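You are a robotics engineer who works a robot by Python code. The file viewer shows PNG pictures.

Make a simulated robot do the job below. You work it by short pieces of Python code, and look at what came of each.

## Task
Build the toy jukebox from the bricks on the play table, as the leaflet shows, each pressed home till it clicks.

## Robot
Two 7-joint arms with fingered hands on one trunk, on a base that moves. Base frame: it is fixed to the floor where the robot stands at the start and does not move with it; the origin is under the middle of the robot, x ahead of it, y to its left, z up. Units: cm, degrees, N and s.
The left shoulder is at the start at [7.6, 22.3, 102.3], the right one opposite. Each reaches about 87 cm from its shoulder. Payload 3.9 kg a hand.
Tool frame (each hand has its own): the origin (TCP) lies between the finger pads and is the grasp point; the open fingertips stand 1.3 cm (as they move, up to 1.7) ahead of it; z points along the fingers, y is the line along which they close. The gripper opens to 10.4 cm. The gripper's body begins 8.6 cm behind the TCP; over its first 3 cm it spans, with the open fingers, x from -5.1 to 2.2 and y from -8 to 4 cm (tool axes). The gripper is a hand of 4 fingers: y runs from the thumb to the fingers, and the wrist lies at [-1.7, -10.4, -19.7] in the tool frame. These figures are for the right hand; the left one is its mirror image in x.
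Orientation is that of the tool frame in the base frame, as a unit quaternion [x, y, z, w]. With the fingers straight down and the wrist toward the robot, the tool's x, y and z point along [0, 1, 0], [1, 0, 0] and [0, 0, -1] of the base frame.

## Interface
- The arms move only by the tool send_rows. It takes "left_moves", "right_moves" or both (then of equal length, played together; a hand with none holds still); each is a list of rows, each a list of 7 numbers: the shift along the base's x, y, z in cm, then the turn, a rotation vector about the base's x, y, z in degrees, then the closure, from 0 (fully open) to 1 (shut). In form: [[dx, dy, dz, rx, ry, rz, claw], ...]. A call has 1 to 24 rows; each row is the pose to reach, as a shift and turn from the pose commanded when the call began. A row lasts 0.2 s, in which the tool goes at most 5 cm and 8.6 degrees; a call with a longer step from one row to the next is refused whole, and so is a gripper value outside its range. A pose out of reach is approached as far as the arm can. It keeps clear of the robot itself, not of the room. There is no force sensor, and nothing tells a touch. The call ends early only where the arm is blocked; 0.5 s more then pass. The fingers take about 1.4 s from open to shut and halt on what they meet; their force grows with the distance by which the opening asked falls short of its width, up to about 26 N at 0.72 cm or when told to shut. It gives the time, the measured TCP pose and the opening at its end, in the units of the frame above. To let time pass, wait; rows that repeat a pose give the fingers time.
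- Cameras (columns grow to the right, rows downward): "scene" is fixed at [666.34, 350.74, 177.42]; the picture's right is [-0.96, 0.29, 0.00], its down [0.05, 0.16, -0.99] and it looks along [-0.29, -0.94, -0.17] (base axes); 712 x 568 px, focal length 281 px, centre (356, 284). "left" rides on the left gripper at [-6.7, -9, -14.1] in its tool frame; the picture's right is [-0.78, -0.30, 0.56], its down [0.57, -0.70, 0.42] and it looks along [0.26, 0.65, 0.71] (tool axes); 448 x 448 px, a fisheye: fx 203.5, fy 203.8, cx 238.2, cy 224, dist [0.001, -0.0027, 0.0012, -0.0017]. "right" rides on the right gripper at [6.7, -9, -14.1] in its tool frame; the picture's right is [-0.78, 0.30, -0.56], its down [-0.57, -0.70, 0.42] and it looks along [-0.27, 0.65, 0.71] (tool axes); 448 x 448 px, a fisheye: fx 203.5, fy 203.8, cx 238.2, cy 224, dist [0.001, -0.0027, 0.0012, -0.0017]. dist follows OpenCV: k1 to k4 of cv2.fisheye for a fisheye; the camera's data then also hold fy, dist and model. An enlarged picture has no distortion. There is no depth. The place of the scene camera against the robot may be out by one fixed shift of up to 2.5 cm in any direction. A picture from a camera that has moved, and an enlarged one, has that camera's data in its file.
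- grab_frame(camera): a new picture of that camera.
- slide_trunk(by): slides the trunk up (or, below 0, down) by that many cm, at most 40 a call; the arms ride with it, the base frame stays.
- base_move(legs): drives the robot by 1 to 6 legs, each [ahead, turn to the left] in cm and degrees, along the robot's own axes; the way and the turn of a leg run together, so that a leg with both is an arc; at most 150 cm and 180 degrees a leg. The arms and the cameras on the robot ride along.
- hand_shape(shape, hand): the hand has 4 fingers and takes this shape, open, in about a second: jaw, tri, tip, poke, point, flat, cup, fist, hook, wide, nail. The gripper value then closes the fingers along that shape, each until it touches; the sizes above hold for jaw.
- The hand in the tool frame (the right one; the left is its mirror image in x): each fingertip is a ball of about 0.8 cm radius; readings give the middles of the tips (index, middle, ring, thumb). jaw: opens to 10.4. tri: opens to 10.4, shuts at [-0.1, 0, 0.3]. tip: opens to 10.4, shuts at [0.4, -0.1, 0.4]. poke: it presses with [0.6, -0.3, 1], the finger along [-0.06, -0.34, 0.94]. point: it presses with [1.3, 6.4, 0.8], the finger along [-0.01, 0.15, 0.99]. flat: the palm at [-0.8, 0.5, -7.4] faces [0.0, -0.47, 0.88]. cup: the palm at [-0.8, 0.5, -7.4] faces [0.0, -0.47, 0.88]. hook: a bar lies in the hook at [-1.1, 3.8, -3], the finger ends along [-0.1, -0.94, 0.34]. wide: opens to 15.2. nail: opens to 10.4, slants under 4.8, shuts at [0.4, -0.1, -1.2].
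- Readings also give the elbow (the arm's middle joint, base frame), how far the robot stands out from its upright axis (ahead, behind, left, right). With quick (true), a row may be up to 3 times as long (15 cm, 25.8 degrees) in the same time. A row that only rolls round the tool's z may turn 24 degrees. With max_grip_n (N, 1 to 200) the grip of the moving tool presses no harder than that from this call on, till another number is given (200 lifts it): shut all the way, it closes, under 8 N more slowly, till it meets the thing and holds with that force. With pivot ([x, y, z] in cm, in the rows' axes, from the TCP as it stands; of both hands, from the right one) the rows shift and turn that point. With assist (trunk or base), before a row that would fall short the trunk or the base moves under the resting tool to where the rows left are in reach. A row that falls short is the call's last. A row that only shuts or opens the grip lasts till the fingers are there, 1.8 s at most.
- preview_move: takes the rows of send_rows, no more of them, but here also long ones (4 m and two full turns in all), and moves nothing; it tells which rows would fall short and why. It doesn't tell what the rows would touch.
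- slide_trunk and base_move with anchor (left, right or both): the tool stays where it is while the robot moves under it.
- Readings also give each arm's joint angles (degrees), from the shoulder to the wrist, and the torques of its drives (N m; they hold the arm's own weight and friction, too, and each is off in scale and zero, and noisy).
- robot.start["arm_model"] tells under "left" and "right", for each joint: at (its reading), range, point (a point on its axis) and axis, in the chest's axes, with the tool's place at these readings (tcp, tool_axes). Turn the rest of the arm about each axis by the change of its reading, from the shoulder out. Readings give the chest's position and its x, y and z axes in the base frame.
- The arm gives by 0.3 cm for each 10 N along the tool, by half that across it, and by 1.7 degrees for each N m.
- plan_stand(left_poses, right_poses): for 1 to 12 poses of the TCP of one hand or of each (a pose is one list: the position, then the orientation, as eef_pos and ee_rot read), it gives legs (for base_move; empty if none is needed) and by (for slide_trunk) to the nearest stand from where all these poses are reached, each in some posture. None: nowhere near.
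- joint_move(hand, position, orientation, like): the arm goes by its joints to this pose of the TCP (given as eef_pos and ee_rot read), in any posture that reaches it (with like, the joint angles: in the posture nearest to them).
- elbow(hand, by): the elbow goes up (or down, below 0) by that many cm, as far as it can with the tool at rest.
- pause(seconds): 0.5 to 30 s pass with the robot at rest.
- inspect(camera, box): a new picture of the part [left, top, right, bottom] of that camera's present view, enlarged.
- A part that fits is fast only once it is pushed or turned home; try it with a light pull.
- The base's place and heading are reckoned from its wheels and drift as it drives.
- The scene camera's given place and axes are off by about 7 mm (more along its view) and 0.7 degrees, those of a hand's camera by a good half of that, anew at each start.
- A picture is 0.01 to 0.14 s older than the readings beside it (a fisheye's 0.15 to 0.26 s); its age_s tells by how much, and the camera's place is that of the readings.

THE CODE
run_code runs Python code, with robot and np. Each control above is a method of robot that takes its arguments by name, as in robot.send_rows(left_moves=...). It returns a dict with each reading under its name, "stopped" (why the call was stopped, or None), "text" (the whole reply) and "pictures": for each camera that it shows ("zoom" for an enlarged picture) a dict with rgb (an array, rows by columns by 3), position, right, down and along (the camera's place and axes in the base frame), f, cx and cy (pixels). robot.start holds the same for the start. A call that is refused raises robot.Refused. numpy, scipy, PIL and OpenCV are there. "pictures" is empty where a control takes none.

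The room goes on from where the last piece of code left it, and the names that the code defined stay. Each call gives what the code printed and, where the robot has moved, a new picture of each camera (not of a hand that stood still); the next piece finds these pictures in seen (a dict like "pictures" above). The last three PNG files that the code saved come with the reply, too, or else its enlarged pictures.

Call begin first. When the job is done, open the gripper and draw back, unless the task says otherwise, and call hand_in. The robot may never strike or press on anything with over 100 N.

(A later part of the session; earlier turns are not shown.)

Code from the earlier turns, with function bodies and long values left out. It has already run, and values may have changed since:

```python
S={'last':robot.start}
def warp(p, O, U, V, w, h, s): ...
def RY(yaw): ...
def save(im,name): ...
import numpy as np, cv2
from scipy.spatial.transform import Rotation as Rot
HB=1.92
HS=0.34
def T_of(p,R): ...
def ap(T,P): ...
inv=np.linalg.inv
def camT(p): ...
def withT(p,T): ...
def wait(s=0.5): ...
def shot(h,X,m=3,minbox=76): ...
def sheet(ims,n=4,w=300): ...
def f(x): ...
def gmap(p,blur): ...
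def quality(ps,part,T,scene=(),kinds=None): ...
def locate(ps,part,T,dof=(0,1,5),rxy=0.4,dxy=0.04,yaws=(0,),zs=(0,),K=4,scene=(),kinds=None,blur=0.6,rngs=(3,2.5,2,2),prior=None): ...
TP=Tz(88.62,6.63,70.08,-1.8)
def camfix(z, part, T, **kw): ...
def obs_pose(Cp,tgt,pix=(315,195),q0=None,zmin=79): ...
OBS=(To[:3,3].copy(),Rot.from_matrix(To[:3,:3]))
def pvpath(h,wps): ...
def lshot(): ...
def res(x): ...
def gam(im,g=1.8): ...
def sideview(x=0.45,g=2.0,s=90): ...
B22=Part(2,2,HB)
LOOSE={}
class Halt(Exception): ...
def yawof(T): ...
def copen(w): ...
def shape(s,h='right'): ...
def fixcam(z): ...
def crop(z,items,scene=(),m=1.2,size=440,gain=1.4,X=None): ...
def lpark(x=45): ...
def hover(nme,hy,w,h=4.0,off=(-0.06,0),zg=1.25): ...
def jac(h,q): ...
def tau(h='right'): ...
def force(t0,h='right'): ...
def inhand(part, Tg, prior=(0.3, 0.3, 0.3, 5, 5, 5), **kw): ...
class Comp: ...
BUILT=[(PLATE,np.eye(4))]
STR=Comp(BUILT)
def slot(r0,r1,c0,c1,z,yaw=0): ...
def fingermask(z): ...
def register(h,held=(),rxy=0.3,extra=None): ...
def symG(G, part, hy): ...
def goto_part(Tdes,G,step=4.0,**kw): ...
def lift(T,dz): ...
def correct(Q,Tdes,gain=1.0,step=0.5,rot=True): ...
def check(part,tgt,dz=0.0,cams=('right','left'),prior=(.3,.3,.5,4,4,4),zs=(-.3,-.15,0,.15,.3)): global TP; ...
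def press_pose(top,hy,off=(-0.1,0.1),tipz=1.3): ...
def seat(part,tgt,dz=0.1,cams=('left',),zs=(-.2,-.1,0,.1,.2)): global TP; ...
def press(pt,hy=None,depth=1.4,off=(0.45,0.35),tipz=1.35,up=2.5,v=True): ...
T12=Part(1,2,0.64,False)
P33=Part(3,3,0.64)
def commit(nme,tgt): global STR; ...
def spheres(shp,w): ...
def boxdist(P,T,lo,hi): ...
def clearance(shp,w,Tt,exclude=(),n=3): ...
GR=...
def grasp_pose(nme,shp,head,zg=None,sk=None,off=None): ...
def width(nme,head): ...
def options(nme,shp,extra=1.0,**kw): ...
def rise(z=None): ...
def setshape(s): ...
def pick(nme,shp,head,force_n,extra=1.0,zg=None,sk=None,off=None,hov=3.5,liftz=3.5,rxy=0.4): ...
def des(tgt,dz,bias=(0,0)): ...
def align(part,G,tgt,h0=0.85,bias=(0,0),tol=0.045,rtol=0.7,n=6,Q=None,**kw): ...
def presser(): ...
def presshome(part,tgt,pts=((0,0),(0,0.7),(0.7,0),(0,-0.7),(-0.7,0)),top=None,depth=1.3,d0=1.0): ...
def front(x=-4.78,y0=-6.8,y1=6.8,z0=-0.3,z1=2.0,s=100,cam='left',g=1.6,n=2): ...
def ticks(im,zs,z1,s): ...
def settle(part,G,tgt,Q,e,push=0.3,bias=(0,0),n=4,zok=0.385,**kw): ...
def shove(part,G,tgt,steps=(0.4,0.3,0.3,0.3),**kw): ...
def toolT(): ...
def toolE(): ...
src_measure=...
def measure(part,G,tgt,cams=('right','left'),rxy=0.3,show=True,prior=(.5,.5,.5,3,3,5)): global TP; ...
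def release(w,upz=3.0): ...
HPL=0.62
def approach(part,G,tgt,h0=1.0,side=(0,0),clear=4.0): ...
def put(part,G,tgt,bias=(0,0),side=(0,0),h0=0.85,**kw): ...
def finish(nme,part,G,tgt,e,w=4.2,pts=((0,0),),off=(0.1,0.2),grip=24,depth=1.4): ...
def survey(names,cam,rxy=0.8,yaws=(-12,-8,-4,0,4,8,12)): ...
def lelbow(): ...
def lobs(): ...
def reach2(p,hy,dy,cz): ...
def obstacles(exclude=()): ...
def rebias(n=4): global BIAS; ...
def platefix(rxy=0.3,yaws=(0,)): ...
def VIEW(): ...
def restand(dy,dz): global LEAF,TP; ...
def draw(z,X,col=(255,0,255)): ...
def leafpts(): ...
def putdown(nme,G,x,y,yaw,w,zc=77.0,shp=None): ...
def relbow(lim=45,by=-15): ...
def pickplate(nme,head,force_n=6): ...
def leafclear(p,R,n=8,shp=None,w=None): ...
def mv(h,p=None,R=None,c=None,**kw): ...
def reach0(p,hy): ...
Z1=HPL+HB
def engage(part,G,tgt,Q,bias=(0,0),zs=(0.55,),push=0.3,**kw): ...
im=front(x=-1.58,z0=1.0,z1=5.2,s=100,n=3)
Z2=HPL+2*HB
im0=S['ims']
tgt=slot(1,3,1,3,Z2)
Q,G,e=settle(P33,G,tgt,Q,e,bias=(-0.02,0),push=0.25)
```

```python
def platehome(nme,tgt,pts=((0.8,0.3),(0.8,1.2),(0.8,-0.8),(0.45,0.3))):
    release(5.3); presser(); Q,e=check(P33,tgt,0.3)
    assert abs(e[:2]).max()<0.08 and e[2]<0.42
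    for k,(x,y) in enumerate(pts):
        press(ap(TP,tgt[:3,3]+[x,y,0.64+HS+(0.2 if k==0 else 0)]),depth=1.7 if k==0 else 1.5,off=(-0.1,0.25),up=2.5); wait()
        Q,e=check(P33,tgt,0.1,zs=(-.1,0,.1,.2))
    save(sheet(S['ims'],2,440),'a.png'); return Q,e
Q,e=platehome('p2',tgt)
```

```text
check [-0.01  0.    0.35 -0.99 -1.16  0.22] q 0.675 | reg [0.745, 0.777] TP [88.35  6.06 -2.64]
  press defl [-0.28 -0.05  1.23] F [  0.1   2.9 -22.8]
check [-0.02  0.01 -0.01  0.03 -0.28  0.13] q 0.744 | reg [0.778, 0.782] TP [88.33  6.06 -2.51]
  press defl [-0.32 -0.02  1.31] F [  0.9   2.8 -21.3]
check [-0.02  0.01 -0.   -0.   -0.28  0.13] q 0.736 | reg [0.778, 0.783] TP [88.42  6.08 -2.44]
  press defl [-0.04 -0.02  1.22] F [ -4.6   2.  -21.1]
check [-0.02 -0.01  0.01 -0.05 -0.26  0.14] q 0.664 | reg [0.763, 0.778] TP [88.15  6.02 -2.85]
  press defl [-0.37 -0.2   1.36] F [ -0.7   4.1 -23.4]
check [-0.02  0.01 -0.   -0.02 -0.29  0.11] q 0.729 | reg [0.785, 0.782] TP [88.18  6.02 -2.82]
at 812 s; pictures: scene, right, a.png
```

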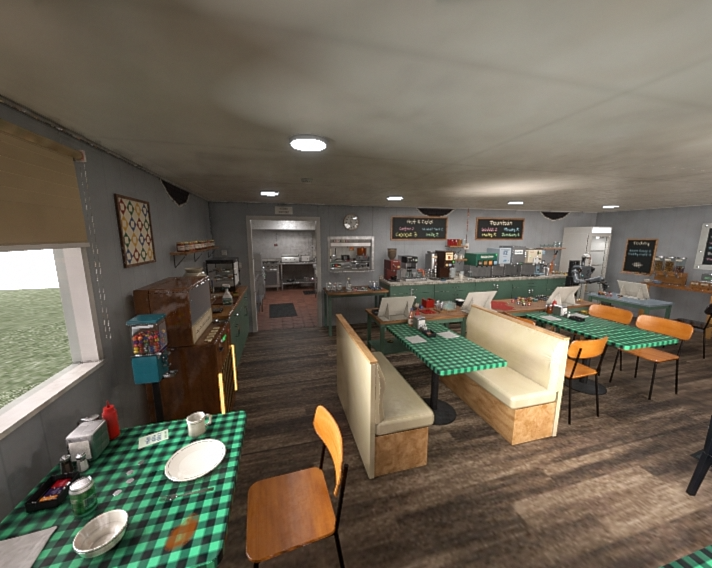

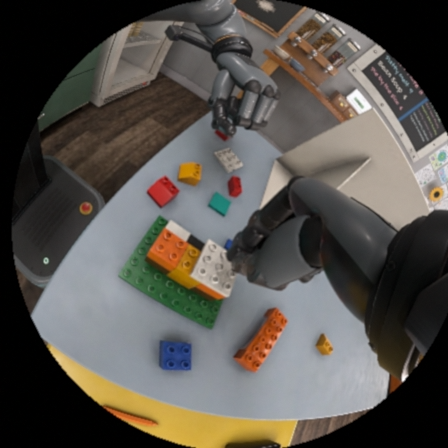

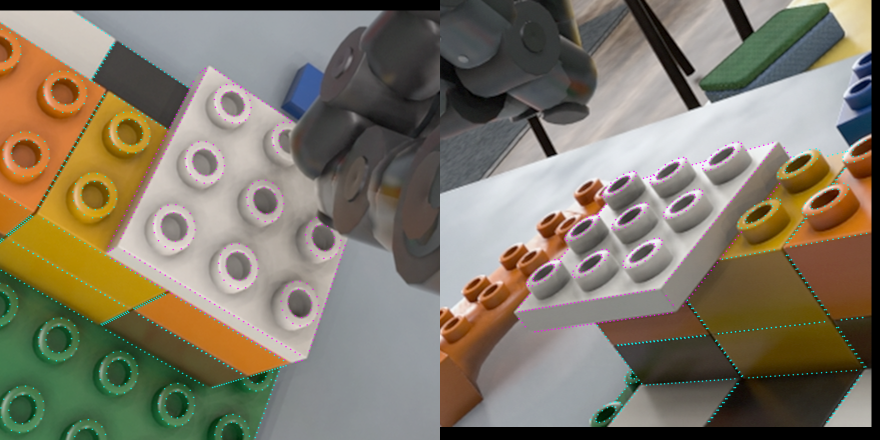

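```python
commit('p2',tgt)
rise(); lelbow(); mv('left',[30,2,80],OBS[1]); options('p1','nail',extra=0.7)
mv('right',[72,2,80],RY(150))
G=pickplate('p1',157); im0=S['ims']
rise(78); mv('right',[72,1,79],RY(150),step=2)
tgt=slot(1,3,4,6,Z2); G=symG(G,P33,170)
G=approach(P33,G,tgt,h0=1.4); Q,G,e=align(P33,G,tgt,h0=0.9,bias=(-0.02,-0.08),rtol=0.6,n=5)
save(sheet(im0+S['ims'],2,440),'a.png')
```

```text
p1 head -23 w 4.8 [('leaf', -1.61), ('s1', 1.95), ('s1s', 2.17)] [  81.  -20.  -88.   39.   93. -102. -164.] 4.5
p1 head 67 w 4.8 [('r1', 1.28), ('r1s', 1.42), ('red', 1.52)] [  40.  -17.  -71.   62.   -3. -101.  109.] 0.0
p1 head 157 w 4.8 [('s1', 1.98), ('r1', 2.36), ('s1s', 2.43)] [ 27.  -0. -56.  87.  18. -63.   8.] 0.0
p1 head 247 w 4.8 [('leaf', 0.56), ('red', 1.39), ('r1', 1.48)] [  70.  -19.  -49.   25.   82.  -86. -101.] 0.0
clear [('s1', 1.92), ('s1s', 2.37), ('r1', 2.45)]
p1 [ 63.88   4.35 -23.36] {'n': 410, 'med': 0.31, 'inl': 0.89, 'q': 0.687} 5.57 [[0.96, 3.5, -0.61], [-0.05, -3.69, -0.76]]
 low fix [0.22 0.   0.15] 0.591
5.22 [[1.0, 2.87, -0.9], [0.15, -3.15, -1.02]]
 shut 4.14 [[1.01, 2.7, -1.13], [0.02, -3.02, -1.3]]
 held 4.03 G [ 0.4  -0.03 -0.15] tilt [ 5.7 -2.3] yaw -23.1 {'n': 384, 'med': 0.2, 'inl': 0.93, 'q': 0.679}
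err [-0.02 -0.14  1.76  0.85 -0.56 -0.38] q 0.7 | reg [0.659, 0.767] TP [88.28  6.02 -2.73] G [ 0.41 -0.09 -0.21] op 4.03
err [ 0.02 -0.06  0.79 -0.19 -0.35  0.14] q 0.629 | reg [0.674, 0.764] TP [88.18  6.03 -2.82] G [ 0.42 -0.1  -0.23] op 4.02
at 841 s; pictures: scene, right, a.png
```

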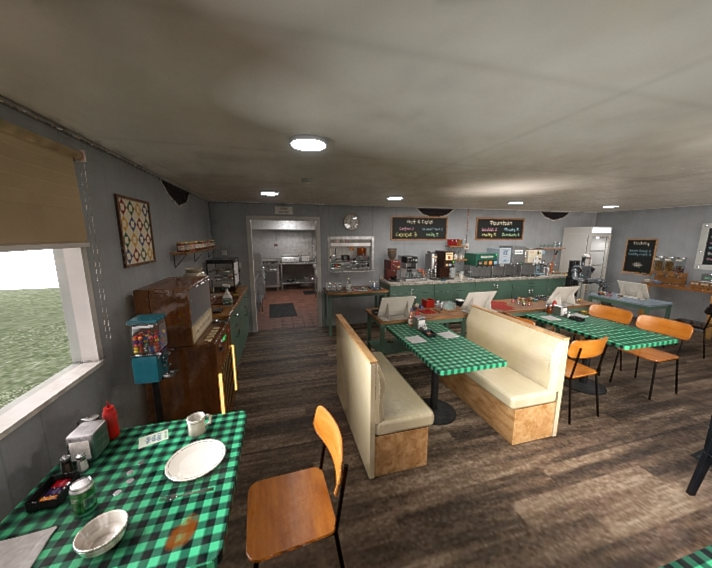

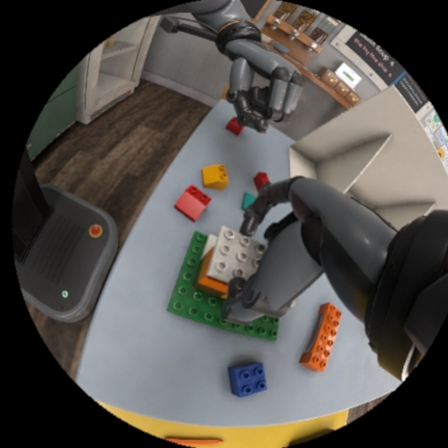

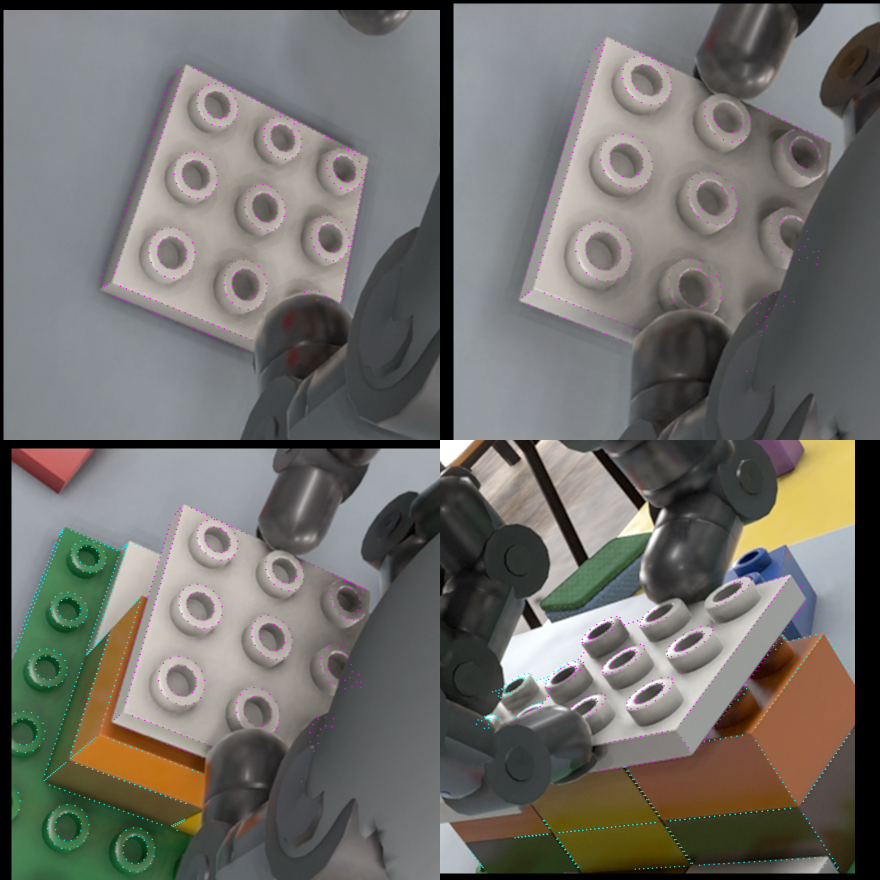

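```python
Q,G,e=engage(P33,G,tgt,Q,bias=(-0.02,-0.06),push=0.25); Q,G,e=settle(P33,G,tgt,Q,e,bias=(-0.02,-0.02),push=0.25)
assert e[2]<0.39 and np.abs(e[:2]).max()<0.06
Q,e=platehome('p1',tgt,pts=((0.8,0.2),(0.8,1.0),(0.8,-0.8)))
```

```text
err [ 0.03 -0.01  0.61  0.15 -0.28  0.82] q 0.657 | reg [0.668, 0.755] TP [88.17  6.   -2.77] G [ 0.39 -0.09 -0.22] op 4.02
err [-0.01 -0.01  0.31 -0.32 -0.84  0.17] q 0.665 | reg [0.664, 0.772] TP [88.15  6.03 -2.49] G [ 0.41 -0.08 -0.25] op 4.06
F [-2.7  1.5 -5.9] defl [-0.09 -0.14  0.23]
check [ 0.   -0.01  0.32 -0.22 -1.24  0.17] q 0.652 | reg [0.686, 0.743] TP [88.15  6.02 -2.46]
  press defl [-0.04 -0.14  1.29] F [ -7.    2.8 -24.7]
check [ 0.03  0.02  0.16 -0.09  2.14 -1.03] q 0.362 | reg [0.707, 0.746] TP [88.06  6.09 -2.41]
  press defl [-0.12  0.02  1.17] F [ -2.8   1.5 -20.4]
check [-0.02  0.    0.18 -0.12  4.44  0.14] q 0.76 | reg [0.717, 0.747] TP [87.79  6.   -3.03]
  press defl [-0.21 -0.1   1.25] F [ -1.7   7.1 -26.2]
check [-0.01  0.    0.07  1.63  0.1   0.03] q 0.728 | reg [0.724, 0.742] TP [87.79  6.08 -3.03]
at 874 s; pictures: scene, right, a.png
```

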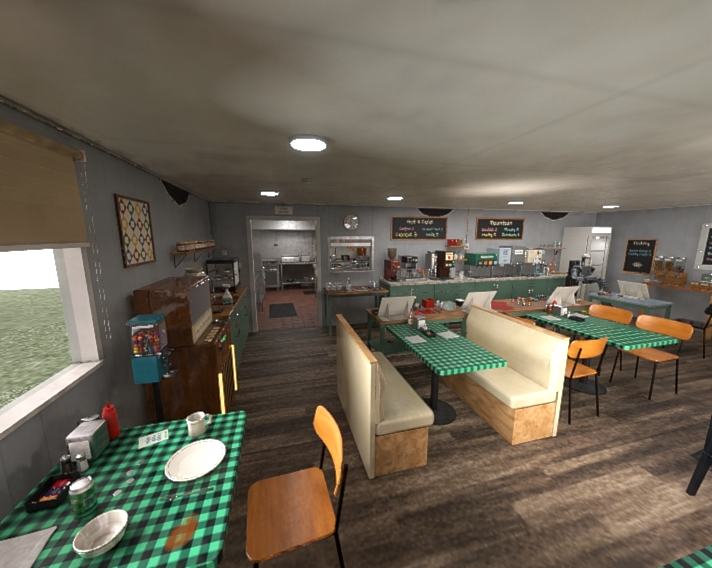

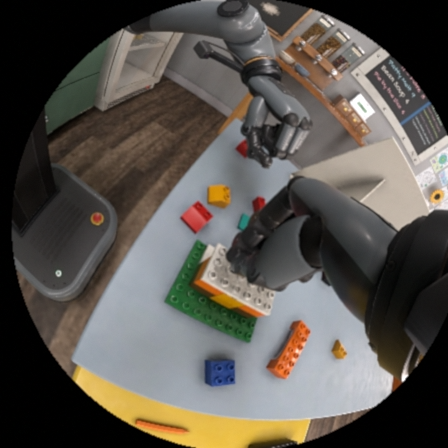

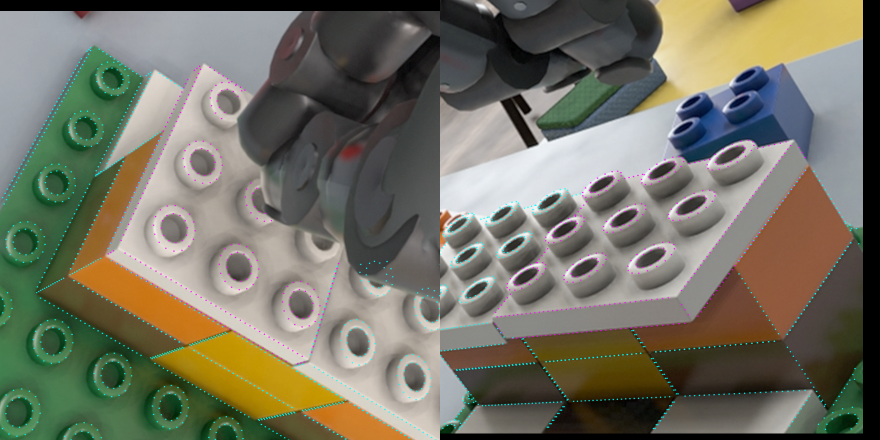

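```python
print(S['last']['right_fingertips'])
def studpress(tgt,part,x,y,dz=0.0,depth=1.5,up=2.5):
    tip=np.array(S['last']['right_fingertips'][0])
    press(ap(TP,tgt[:3,3]+[x,y,part.h+(HS if part.studs else 0)+dz]),depth=depth,off=(tip[0],tip[1]+0.1),up=up)
for x,y in((0.1,1.6),(1.5,1.6)):
    studpress(tgt,P33,x,y); wait(); Q,e=check(P33,tgt,0.03,zs=(-.1,0,.1))
save(sheet(S['ims'],2,440),'a.png')
```

```text
[[0.7, 0.27, 0.34], [-1.07, 0.04, 0.2], [-2.98, -0.49, -6.4], [-0.05, -0.3, 0.07]]
  press defl [-0.25 -0.05  1.16] F [ -0.8   3.4 -22.1]
check [ 0.01 -0.01  0.01 -0.21 -1.14  0.03] q 0.699 | reg [0.752, 0.749] TP [87.81  6.01 -3.09]
  press defl [-0.33 -0.02  1.25] F [ -2.4   2.7 -22.5]
check [ 0.01 -0.    0.01 -0.37 -0.18  0.07] q 0.772 | reg [0.747, 0.746] TP [87.83  6.06 -3.15]
at 886 s; pictures: scene, right, a.png
```

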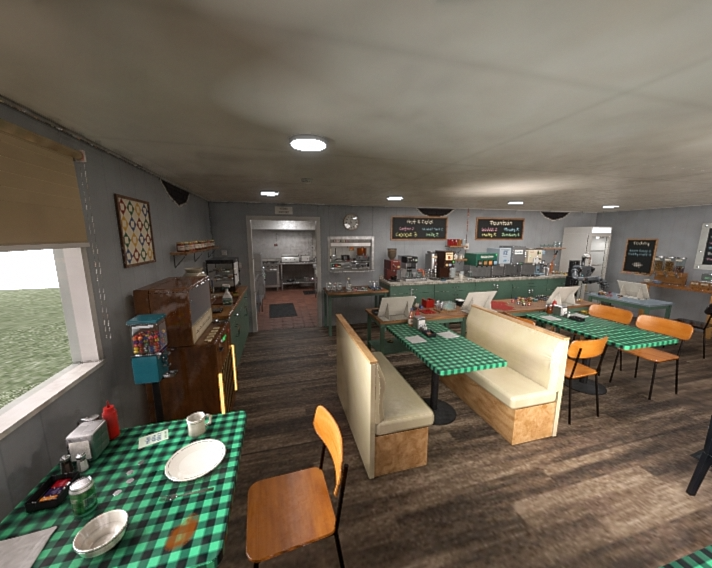

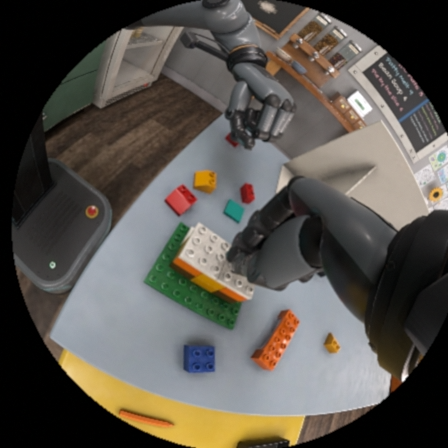

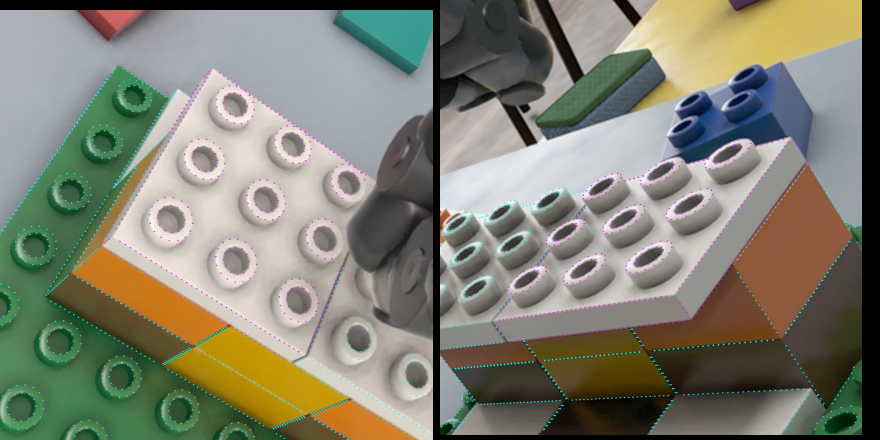

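```python
studpress(tgt,P33,1.5,-1.6,up=4); wait(); Q,e=check(P33,tgt,0.03,zs=(-.1,0,.1))
commit('p1',tgt)
def sidev(y=-4.78,x0=-5.2,x1=5.2,z0=0.0,z1=6.0,s=100,cam='left',g=1.6,n=2):
    zw,Q,info=register(cam); K=TP@inv(Q); outs=[]; xs=np.linspace(x0,x1,n+1)
    for xa,xb in zip(xs[:-1],xs[1:]):
        X=ap(TP,[[x,y,zz] for x in(xa,xb) for zz in(z0,z1)])
        z=fixcam(shot(cam,X,minbox=50)); z.update(withT(z,K@camT(z)))
        outs.append(warp(z,ap(TP,[xa,y,z1]),TP[:3,0],-TP[:3,2],xb-xa,z1-z0,s))
    return gam(np.hstack(outs),g)
im=front(x=-3.18,z0=3.8,z1=5.8,s=100,n=3); save(ticks(im,[4.46,5.1],5.8,100),'b.png')
im=sidev(x0=-4,x1=3,n=1,s=110); save(ticks(im,[.62,2.54,4.46,5.1],6,110),'a.png')
options('rt','nail',sk=14); options('bt','nail',sk=14)
```

```text
press defl [-0.3  -0.09  1.13] F [ -2.    1.4 -22.5]
check [-0.   -0.    0.01  0.16  0.06  0.03] q 0.762 | reg [0.723, 0.746] TP [87.79  6.13 -3.15]
rt head 10 w 1.6 [('leaf', -0.37), ('bt', 1.22), ('leafrib', 1.4)] [  91.    4. -111.   76.   90.  -86. -169.] 8.5
rt head 100 w 3.2 [('teal', 1.1), ('bt', 2.04), ('r2', 2.32)] [ 37.  12. -61.  84.   3. -77.  73.] 0.0
rt head 190 w 1.6 [('bt', 1.29), ('B0', 2.52), ('leafbase', 2.63)] [ 51.  21. -57.  73.  77. -58. -41.] 0.0
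rt head 280 w 3.2 [('teal', 1.75), ('bt', 1.96), ('r2', 2.41)] [  75.   -8.  -63.   21.   91.  -99. -137.] 4.1
bt head -4 w 1.6 [('B10', -0.89), ('B0s', -0.8), ('B1', -0.76)] [  82.    8. -100.   72.   90.  -97. -169.] 3.9
bt head 86 w 3.2 [('B10', 0.25), ('B10s', 0.51), ('B1', 0.98)] [ 31.  16. -62.  92.  -2. -88.  85.] 0.0
bt head 176 w 1.6 [('B10', -1.07), ('B1', -0.88), ('B0s', -0.75)] [ 40.  32. -56.  94.  62. -54. -18.] 0.0
bt head 266 w 3.2 [('B1', 1.93), ('B0', 1.94), ('teal', 1.99)] [  68.   -1.  -55.   30.   88. -100. -123.] 0.0
at 893 s; pictures: scene, right, b.png, a.png
```

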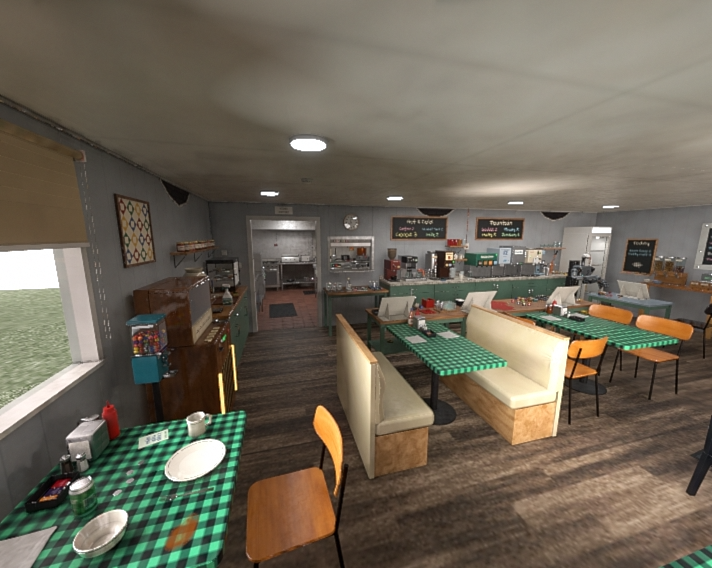

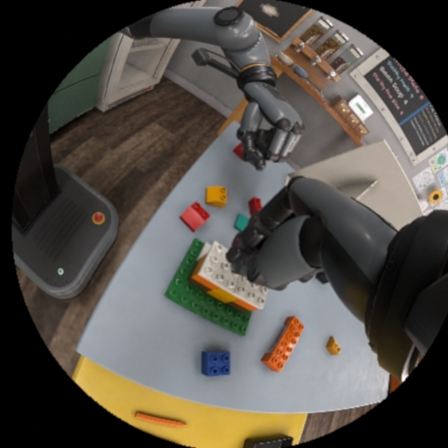

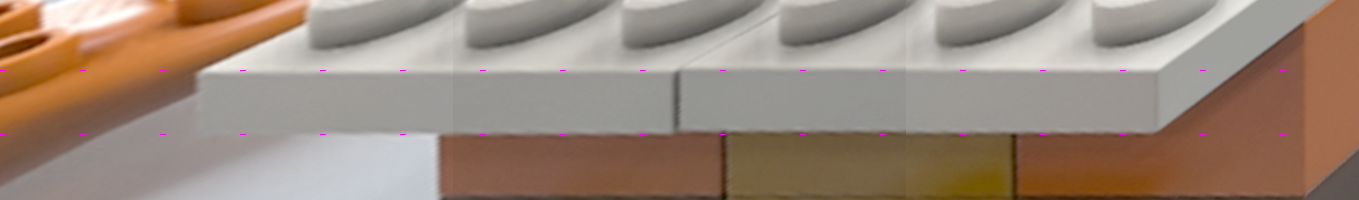

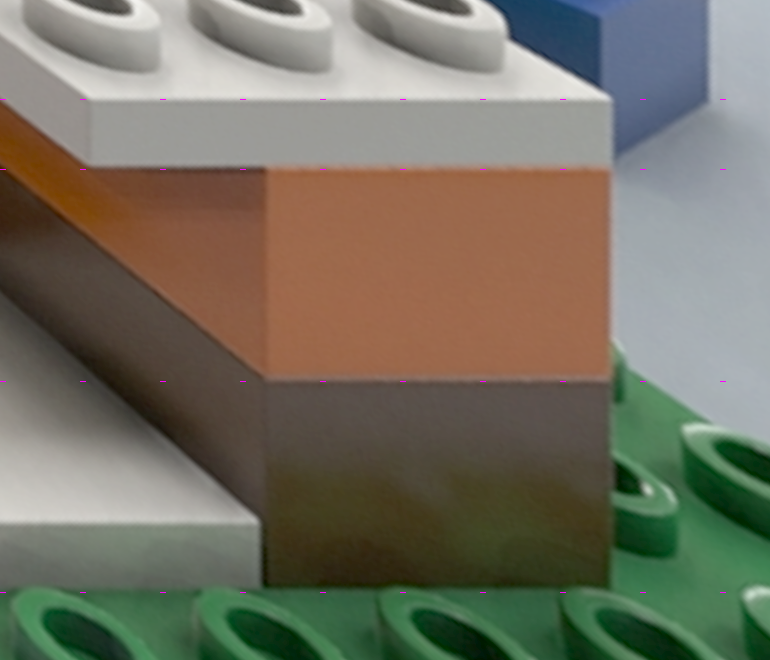

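```python
Z3=Z2+0.64
rise(); relbow(); lelbow(); mv('left',[56,2,79.5],OBS[1])
G=pick('rt','nail',190,5,sk=14,off=(0.46,-0.09)); im0=S['ims']
tgt=slot(1,1,2,3,Z3); G=symG(G,T12,165)
G=approach(T12,G,tgt,h0=1.2); Q,G,e=align(T12,G,tgt,h0=0.85,bias=(-0.01,0),rtol=1.0,n=5)
save(sheet(im0+S['ims'],2,440),'a.png')
```

```text
clear [('bt', 1.25), ('B0', 2.49), ('leafbase', 2.63)]
rt [77.03 15.07  9.93] {'n': 93, 'med': 0.35, 'inl': 0.61, 'q': 0.572} [43.3, 13.2, -39.8, 77.1, 62.2, -71.6, -41.8] 2.73
 low fix [-0.06  0.1  -0.09] 0.657
 shut 1.01
 held 0.93 G [ 0.46 -0.21 -0.17] tilt [-2.1  9.3] yaw 7.4 {'n': 122, 'med': 0.14, 'inl': 0.96, 'q': 0.812}
err [ 0.08 -0.21  1.6  -1.96  0.96 -1.54] q 0.543 | reg [0.733, 0.765] TP [87.77  6.07 -3.08] G [ 0.58 -0.37 -0.31] op 0.76
err [ 0.06  0.04  0.8   0.29 -1.04  0.08] q 0.563 | reg [0.731, 0.772] TP [87.75  6.12 -3.19] G [ 0.59 -0.38 -0.32] op 0.76
err [-0.06  0.06  0.79 -0.04 -0.44  0.1 ] q 0.549 | reg [0.731, 0.769] TP [87.76  6.03 -3.18] G [ 0.59 -0.38 -0.32] op 0.76
at 916 s; pictures: scene, right, left, a.png
```

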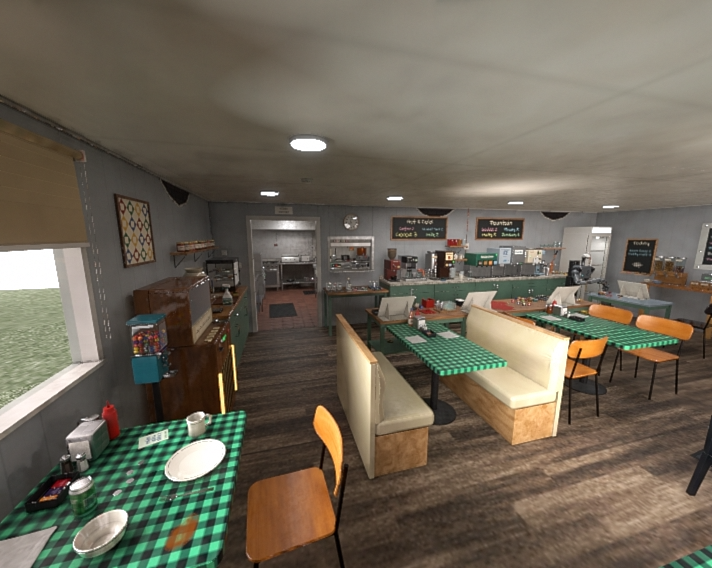

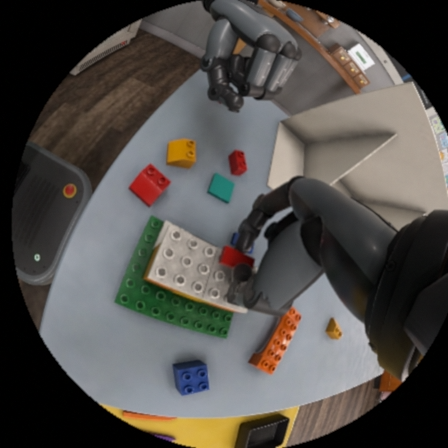

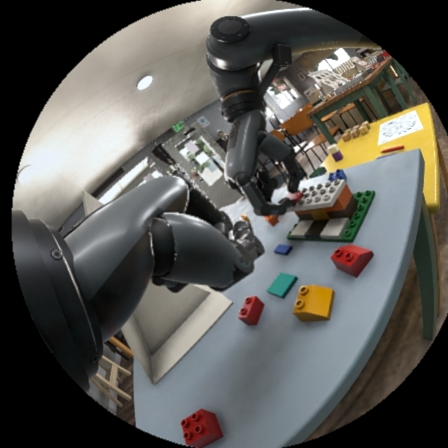

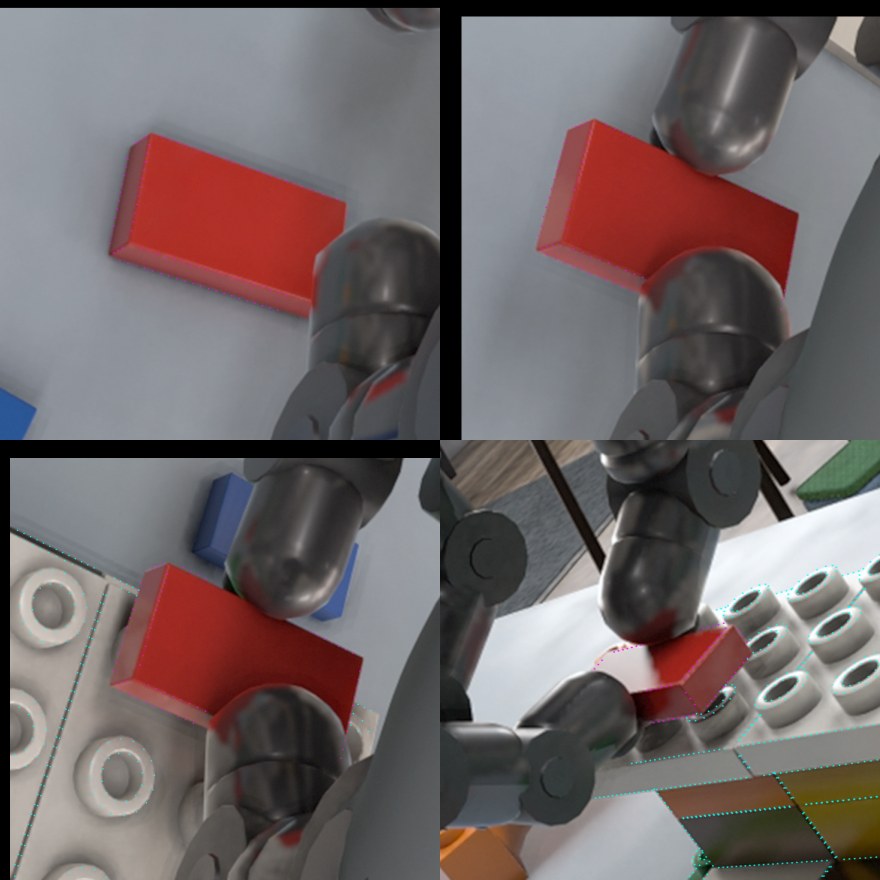

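```python
Q,G,e=engage(T12,G,tgt,Q,bias=(-0.01,0),push=0.25); Q,G,e=settle(T12,G,tgt,Q,e,bias=(-0.01,0),push=0.25)
```

```text
err [ 0.02 -0.05  0.62 -0.1  -0.43  0.11] q 0.591 | reg [0.729, 0.78] TP [87.71  6.07 -3.21] G [ 0.59 -0.38 -0.32] op 0.76
err [ 0.    0.01  0.33  0.19 -0.09 -0.16] q 0.601 | reg [0.732, 0.778] TP [87.75  6.01 -3.16] G [ 0.57 -0.42 -0.36] op 0.79
F [-0.1 -1.1 -2. ] defl [-0.01  0.    0.16]
at 919 s; pictures: scene, right, a.png
```

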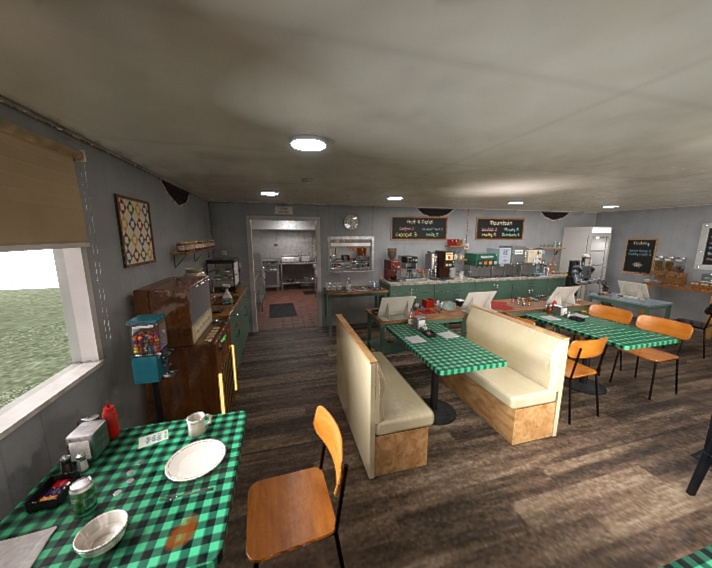

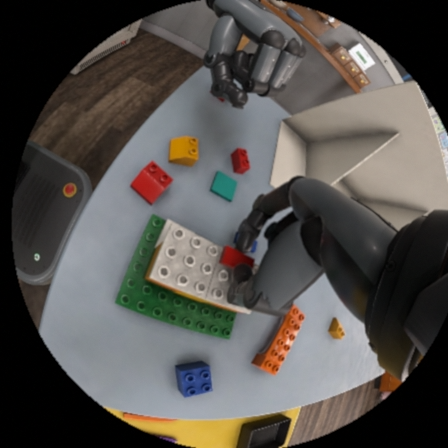

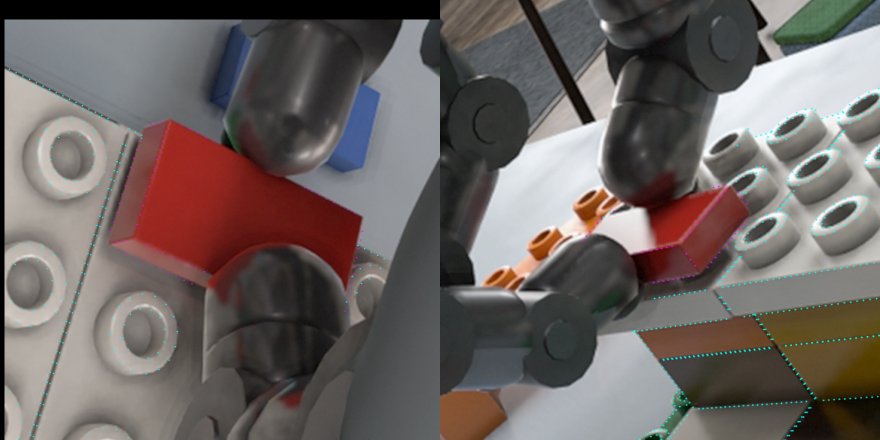

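```python
Q,G,e=shove(T12,G,tgt,steps=(0.2,0.15))
release(2.3); mv('right',R=RY(177)); presser(); Q,e=check(T12,tgt,0.2); print(S['last']['right_fingertips'])
save(sheet(S['ims'],2,440),'a.png')
```

```text
err [ 0.06  0.03  0.32 -1.07 -0.13 -1.36] q 0.508 | reg [0.733, 0.779] TP [87.74  6.03 -2.79] G [ 0.52 -0.53 -0.53] op 0.85
   F [-1.2  1.5 -3.4] defl [-0.14 -0.12  0.37]
err [ 0.06  0.01  0.3  -2.15 -0.68 -1.05] q 0.455 | reg [0.734, 0.778] TP [87.66  5.98 -2.76] G [ 0.53 -0.54 -0.54] op 0.81
   F [-2.4  2.1 -4.9] defl [-0.15 -0.11  0.49]
check [-0.04 -0.02  0.19 -5.51  1.25  0.61] q 0.717 | reg [0.779, 0.771] TP [87.82  6.08 -2.72]
[[0.69, 0.27, 0.42], [-1.12, -0.12, 0.16], [-2.96, -0.75, -5.94], [-0.06, -0.43, 0.18]]
at 931 s; pictures: scene, right, a.png
```

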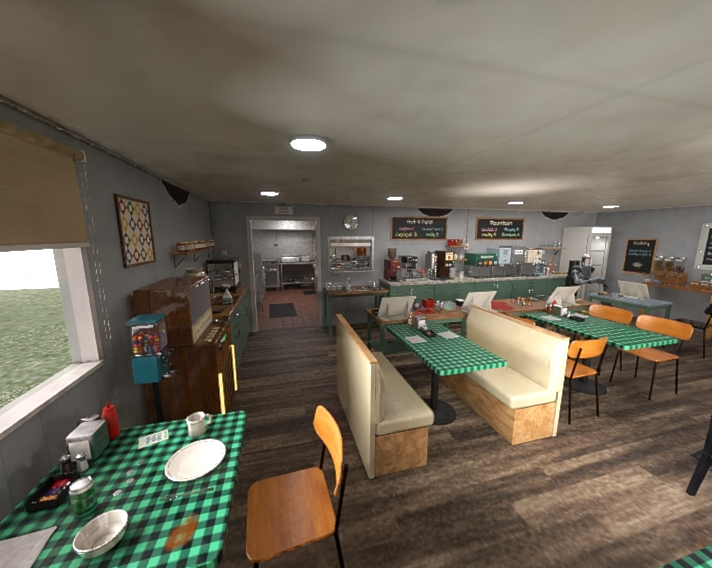

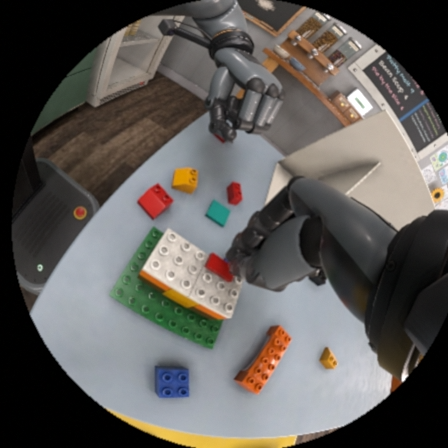

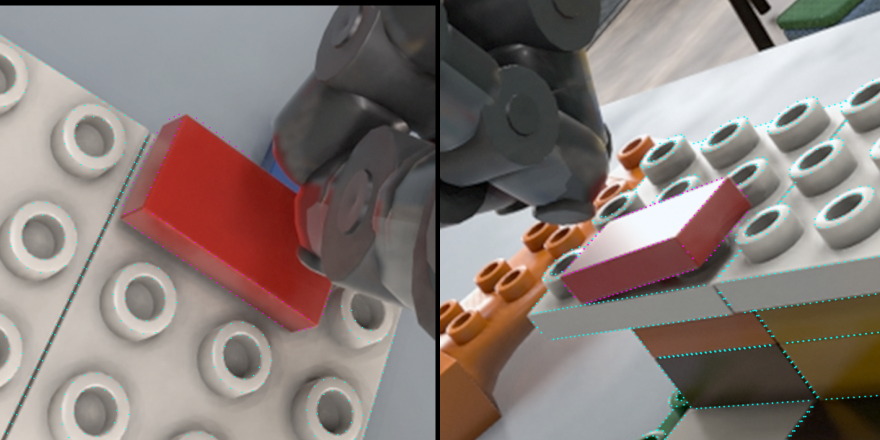

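```python
studpress(tgt,T12,0.1,-0.55,dz=0.05,depth=0.65); wait(); Q,e=check(T12,tgt,0.05,zs=(-.1,0,.1,.2))
save(sheet(S['ims'],2,440),'a.png')
```

```text
press defl [-0.14 -0.17  0.37] F [ 1.4  2.8 -8.9]
check [-0.03 -0.01  0.07  1.68 -0.67  0.08] q 0.633 | reg [0.749, 0.763] TP [87.83  6.09 -2.57]
at 935 s; pictures: scene, right, a.png
```

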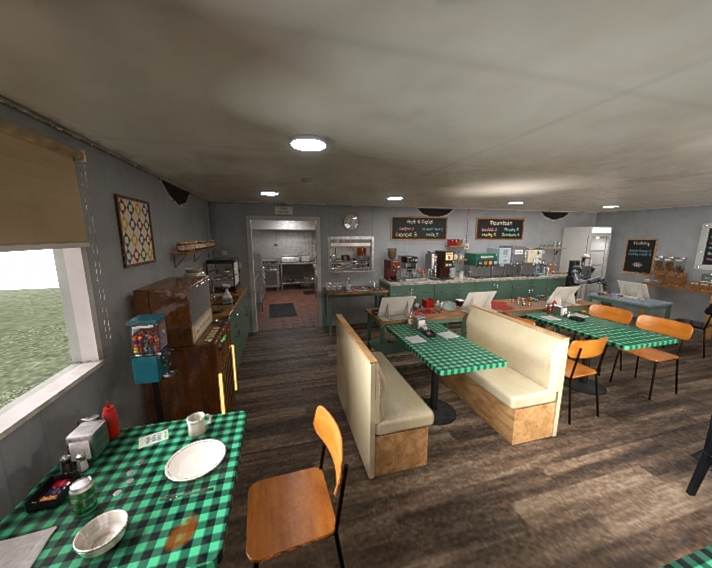

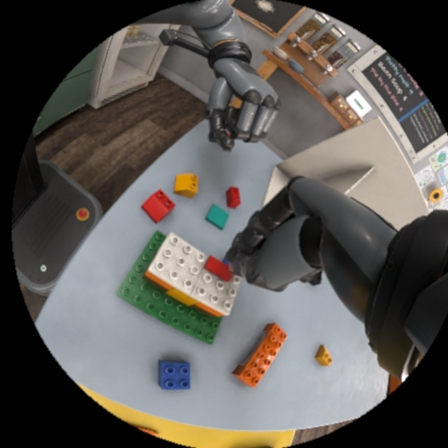

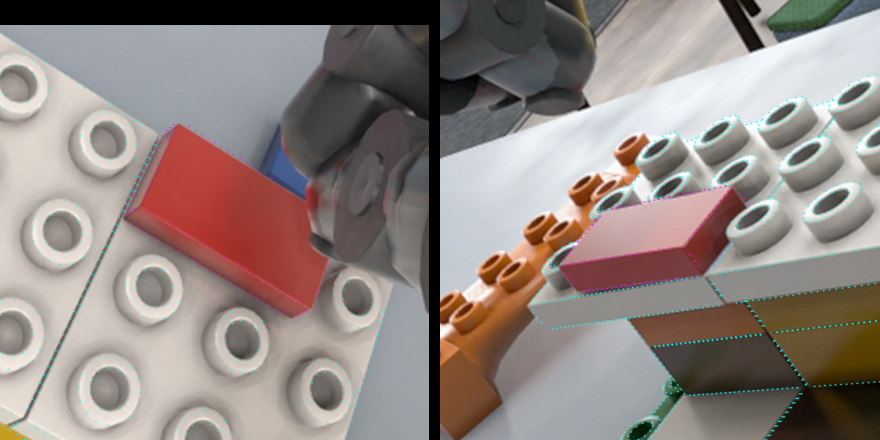

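```python
studpress(tgt,T12,0.1,0.45,depth=0.8); wait(); Q,e=check(T12,tgt,0.03,zs=(-.1,0,.1))
studpress(tgt,T12,0.1,-0.1,depth=0.9,up=4); wait(); Q,e=check(T12,tgt,0.03,zs=(-.1,0,.1))
def recheck(i):
    global STR
    part,T=BUILT[i]; sv=STR; STR=Comp([b for k,b in enumerate(BUILT) if k!=i])
    try: return check(part,T,0.0,zs=(-.1,0,.1))
    finally: STR=sv
save(sheet(S['ims'],2,440),'a.png')
commit('rt',tgt); recheck(10)
im=front(x=-3.18,z0=3.8,z1=6.3,s=100,n=3); save(ticks(im,[4.46,5.1,5.74],6.3,100),'b.png')
```

```text
press defl [-0.23  0.    0.54] F [  0.7  -0.5 -11.8]
check [-0.02 -0.03  0.02 -0.39 -0.75  0.13] q 0.618 | reg [0.784, 0.769] TP [87.86  6.03 -2.76]
  press defl [-0.1  -0.04  0.57] F [ -1.3   3.7 -14.3]
check [-0.03 -0.02 -0.   -0.38  0.4  -0.21] q 0.609 | reg [0.801, 0.768] TP [87.8   6.06 -2.85]
check [-0.01  0.01 -0.01  0.01 -0.13  0.12] q 0.751 | reg [0.795, 0.788] TP [87.8   6.06 -2.86]
at 947 s; pictures: scene, right, a.png, b.png
```

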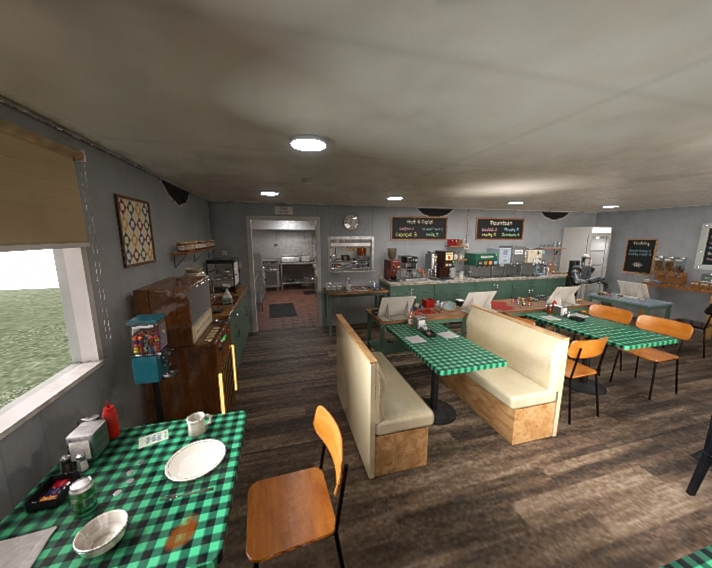

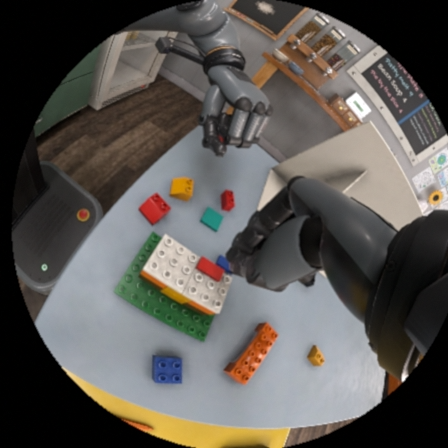

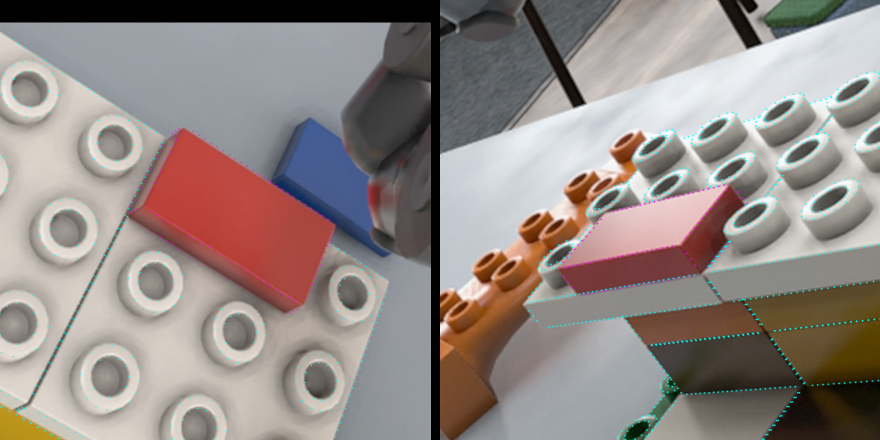

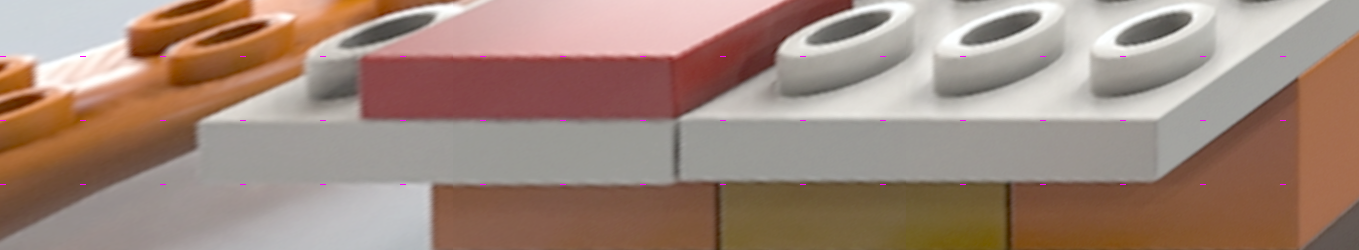

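```python
def grasp_pose(nme,shp,head,zg=None,sk=None,off=None):
    part,T=LOOSE[nme]; g=GR[shp]; y0=yawof(T); head=y0+90*round((head-y0)/90)
    hy=head-(g['sk'] if sk is None else sk); R=RY(hy); off=g['off'] if off is None else off
    Tt=T_of(T[:3,3]-R.apply([off[0],off[1],0])+[0,0,g['zg'] if zg is None else zg],R)
    if S.get('lean',0):
        ax=np.array([np.cos(np.radians(head)),np.sin(np.radians(head)),0]); piv=T[:3,3]+[0,0,0.8]
        Dm=T_of(piv,Rot.identity())@T_of([0,0,0],Rot.from_rotvec(ax*S['lean'],degrees=True))@T_of(-piv,Rot.identity()); Tt=Dm@Tt
    return Tt,hy,head
wait(); survey(['bt','teal','r1'],'right',rxy=0.4,yaws=(-3,0,3))
for lean in(0,-10,-18):
    S['lean']=lean; Tt,hy,_=grasp_pose('bt','nail',86,sk=8)
    print(lean,Tt[:3,2].round(2),[clearance('nail',4.2,lift(Tt,d),['bt'],2) for d in(0,1,2,3.5)])
S['lean']=0
```

```text
bt [80.92 11.74 -3.63] {'n': 75, 'med': 0.39, 'inl': 0.76, 'q': 0.58}
teal [75.07  6.74 -0.81] {'n': 153, 'med': 0.2, 'inl': 0.8, 'q': 0.684}
r1 [ 70.2    7.69 -64.69] {'n': 198, 'med': 0.42, 'inl': 0.75, 'q': 0.578}
0 [ 0.  0. -1.] [[('B10', 0.15), ('B10s', 0.41)], [('B10', -0.34), ('B10s', 0.08)], [('B10', -0.13), ('B10s', 0.08)], [('B10s', 0.96), ('B10', 1.22)]]
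-10 [ 0.17 -0.01 -0.98] [[('B10', 0.24), ('B10s', 0.61)], [('B10', 0.2), ('B10s', 0.58)], [('B10', 0.64), ('B10s', 0.7)], [('B10s', 1.7), ('B10', 1.92)]]
-18 [ 0.31 -0.02 -0.95] [[('B10', 0.69), ('B10s', 1.06)], [('B10', 0.75), ('B10s', 1.06)], [('B10', 1.26), ('B10s', 1.3)], [('B10s', 2.29), ('B12', 2.41)]]
at 947 s; pictures: scene, a.png
```

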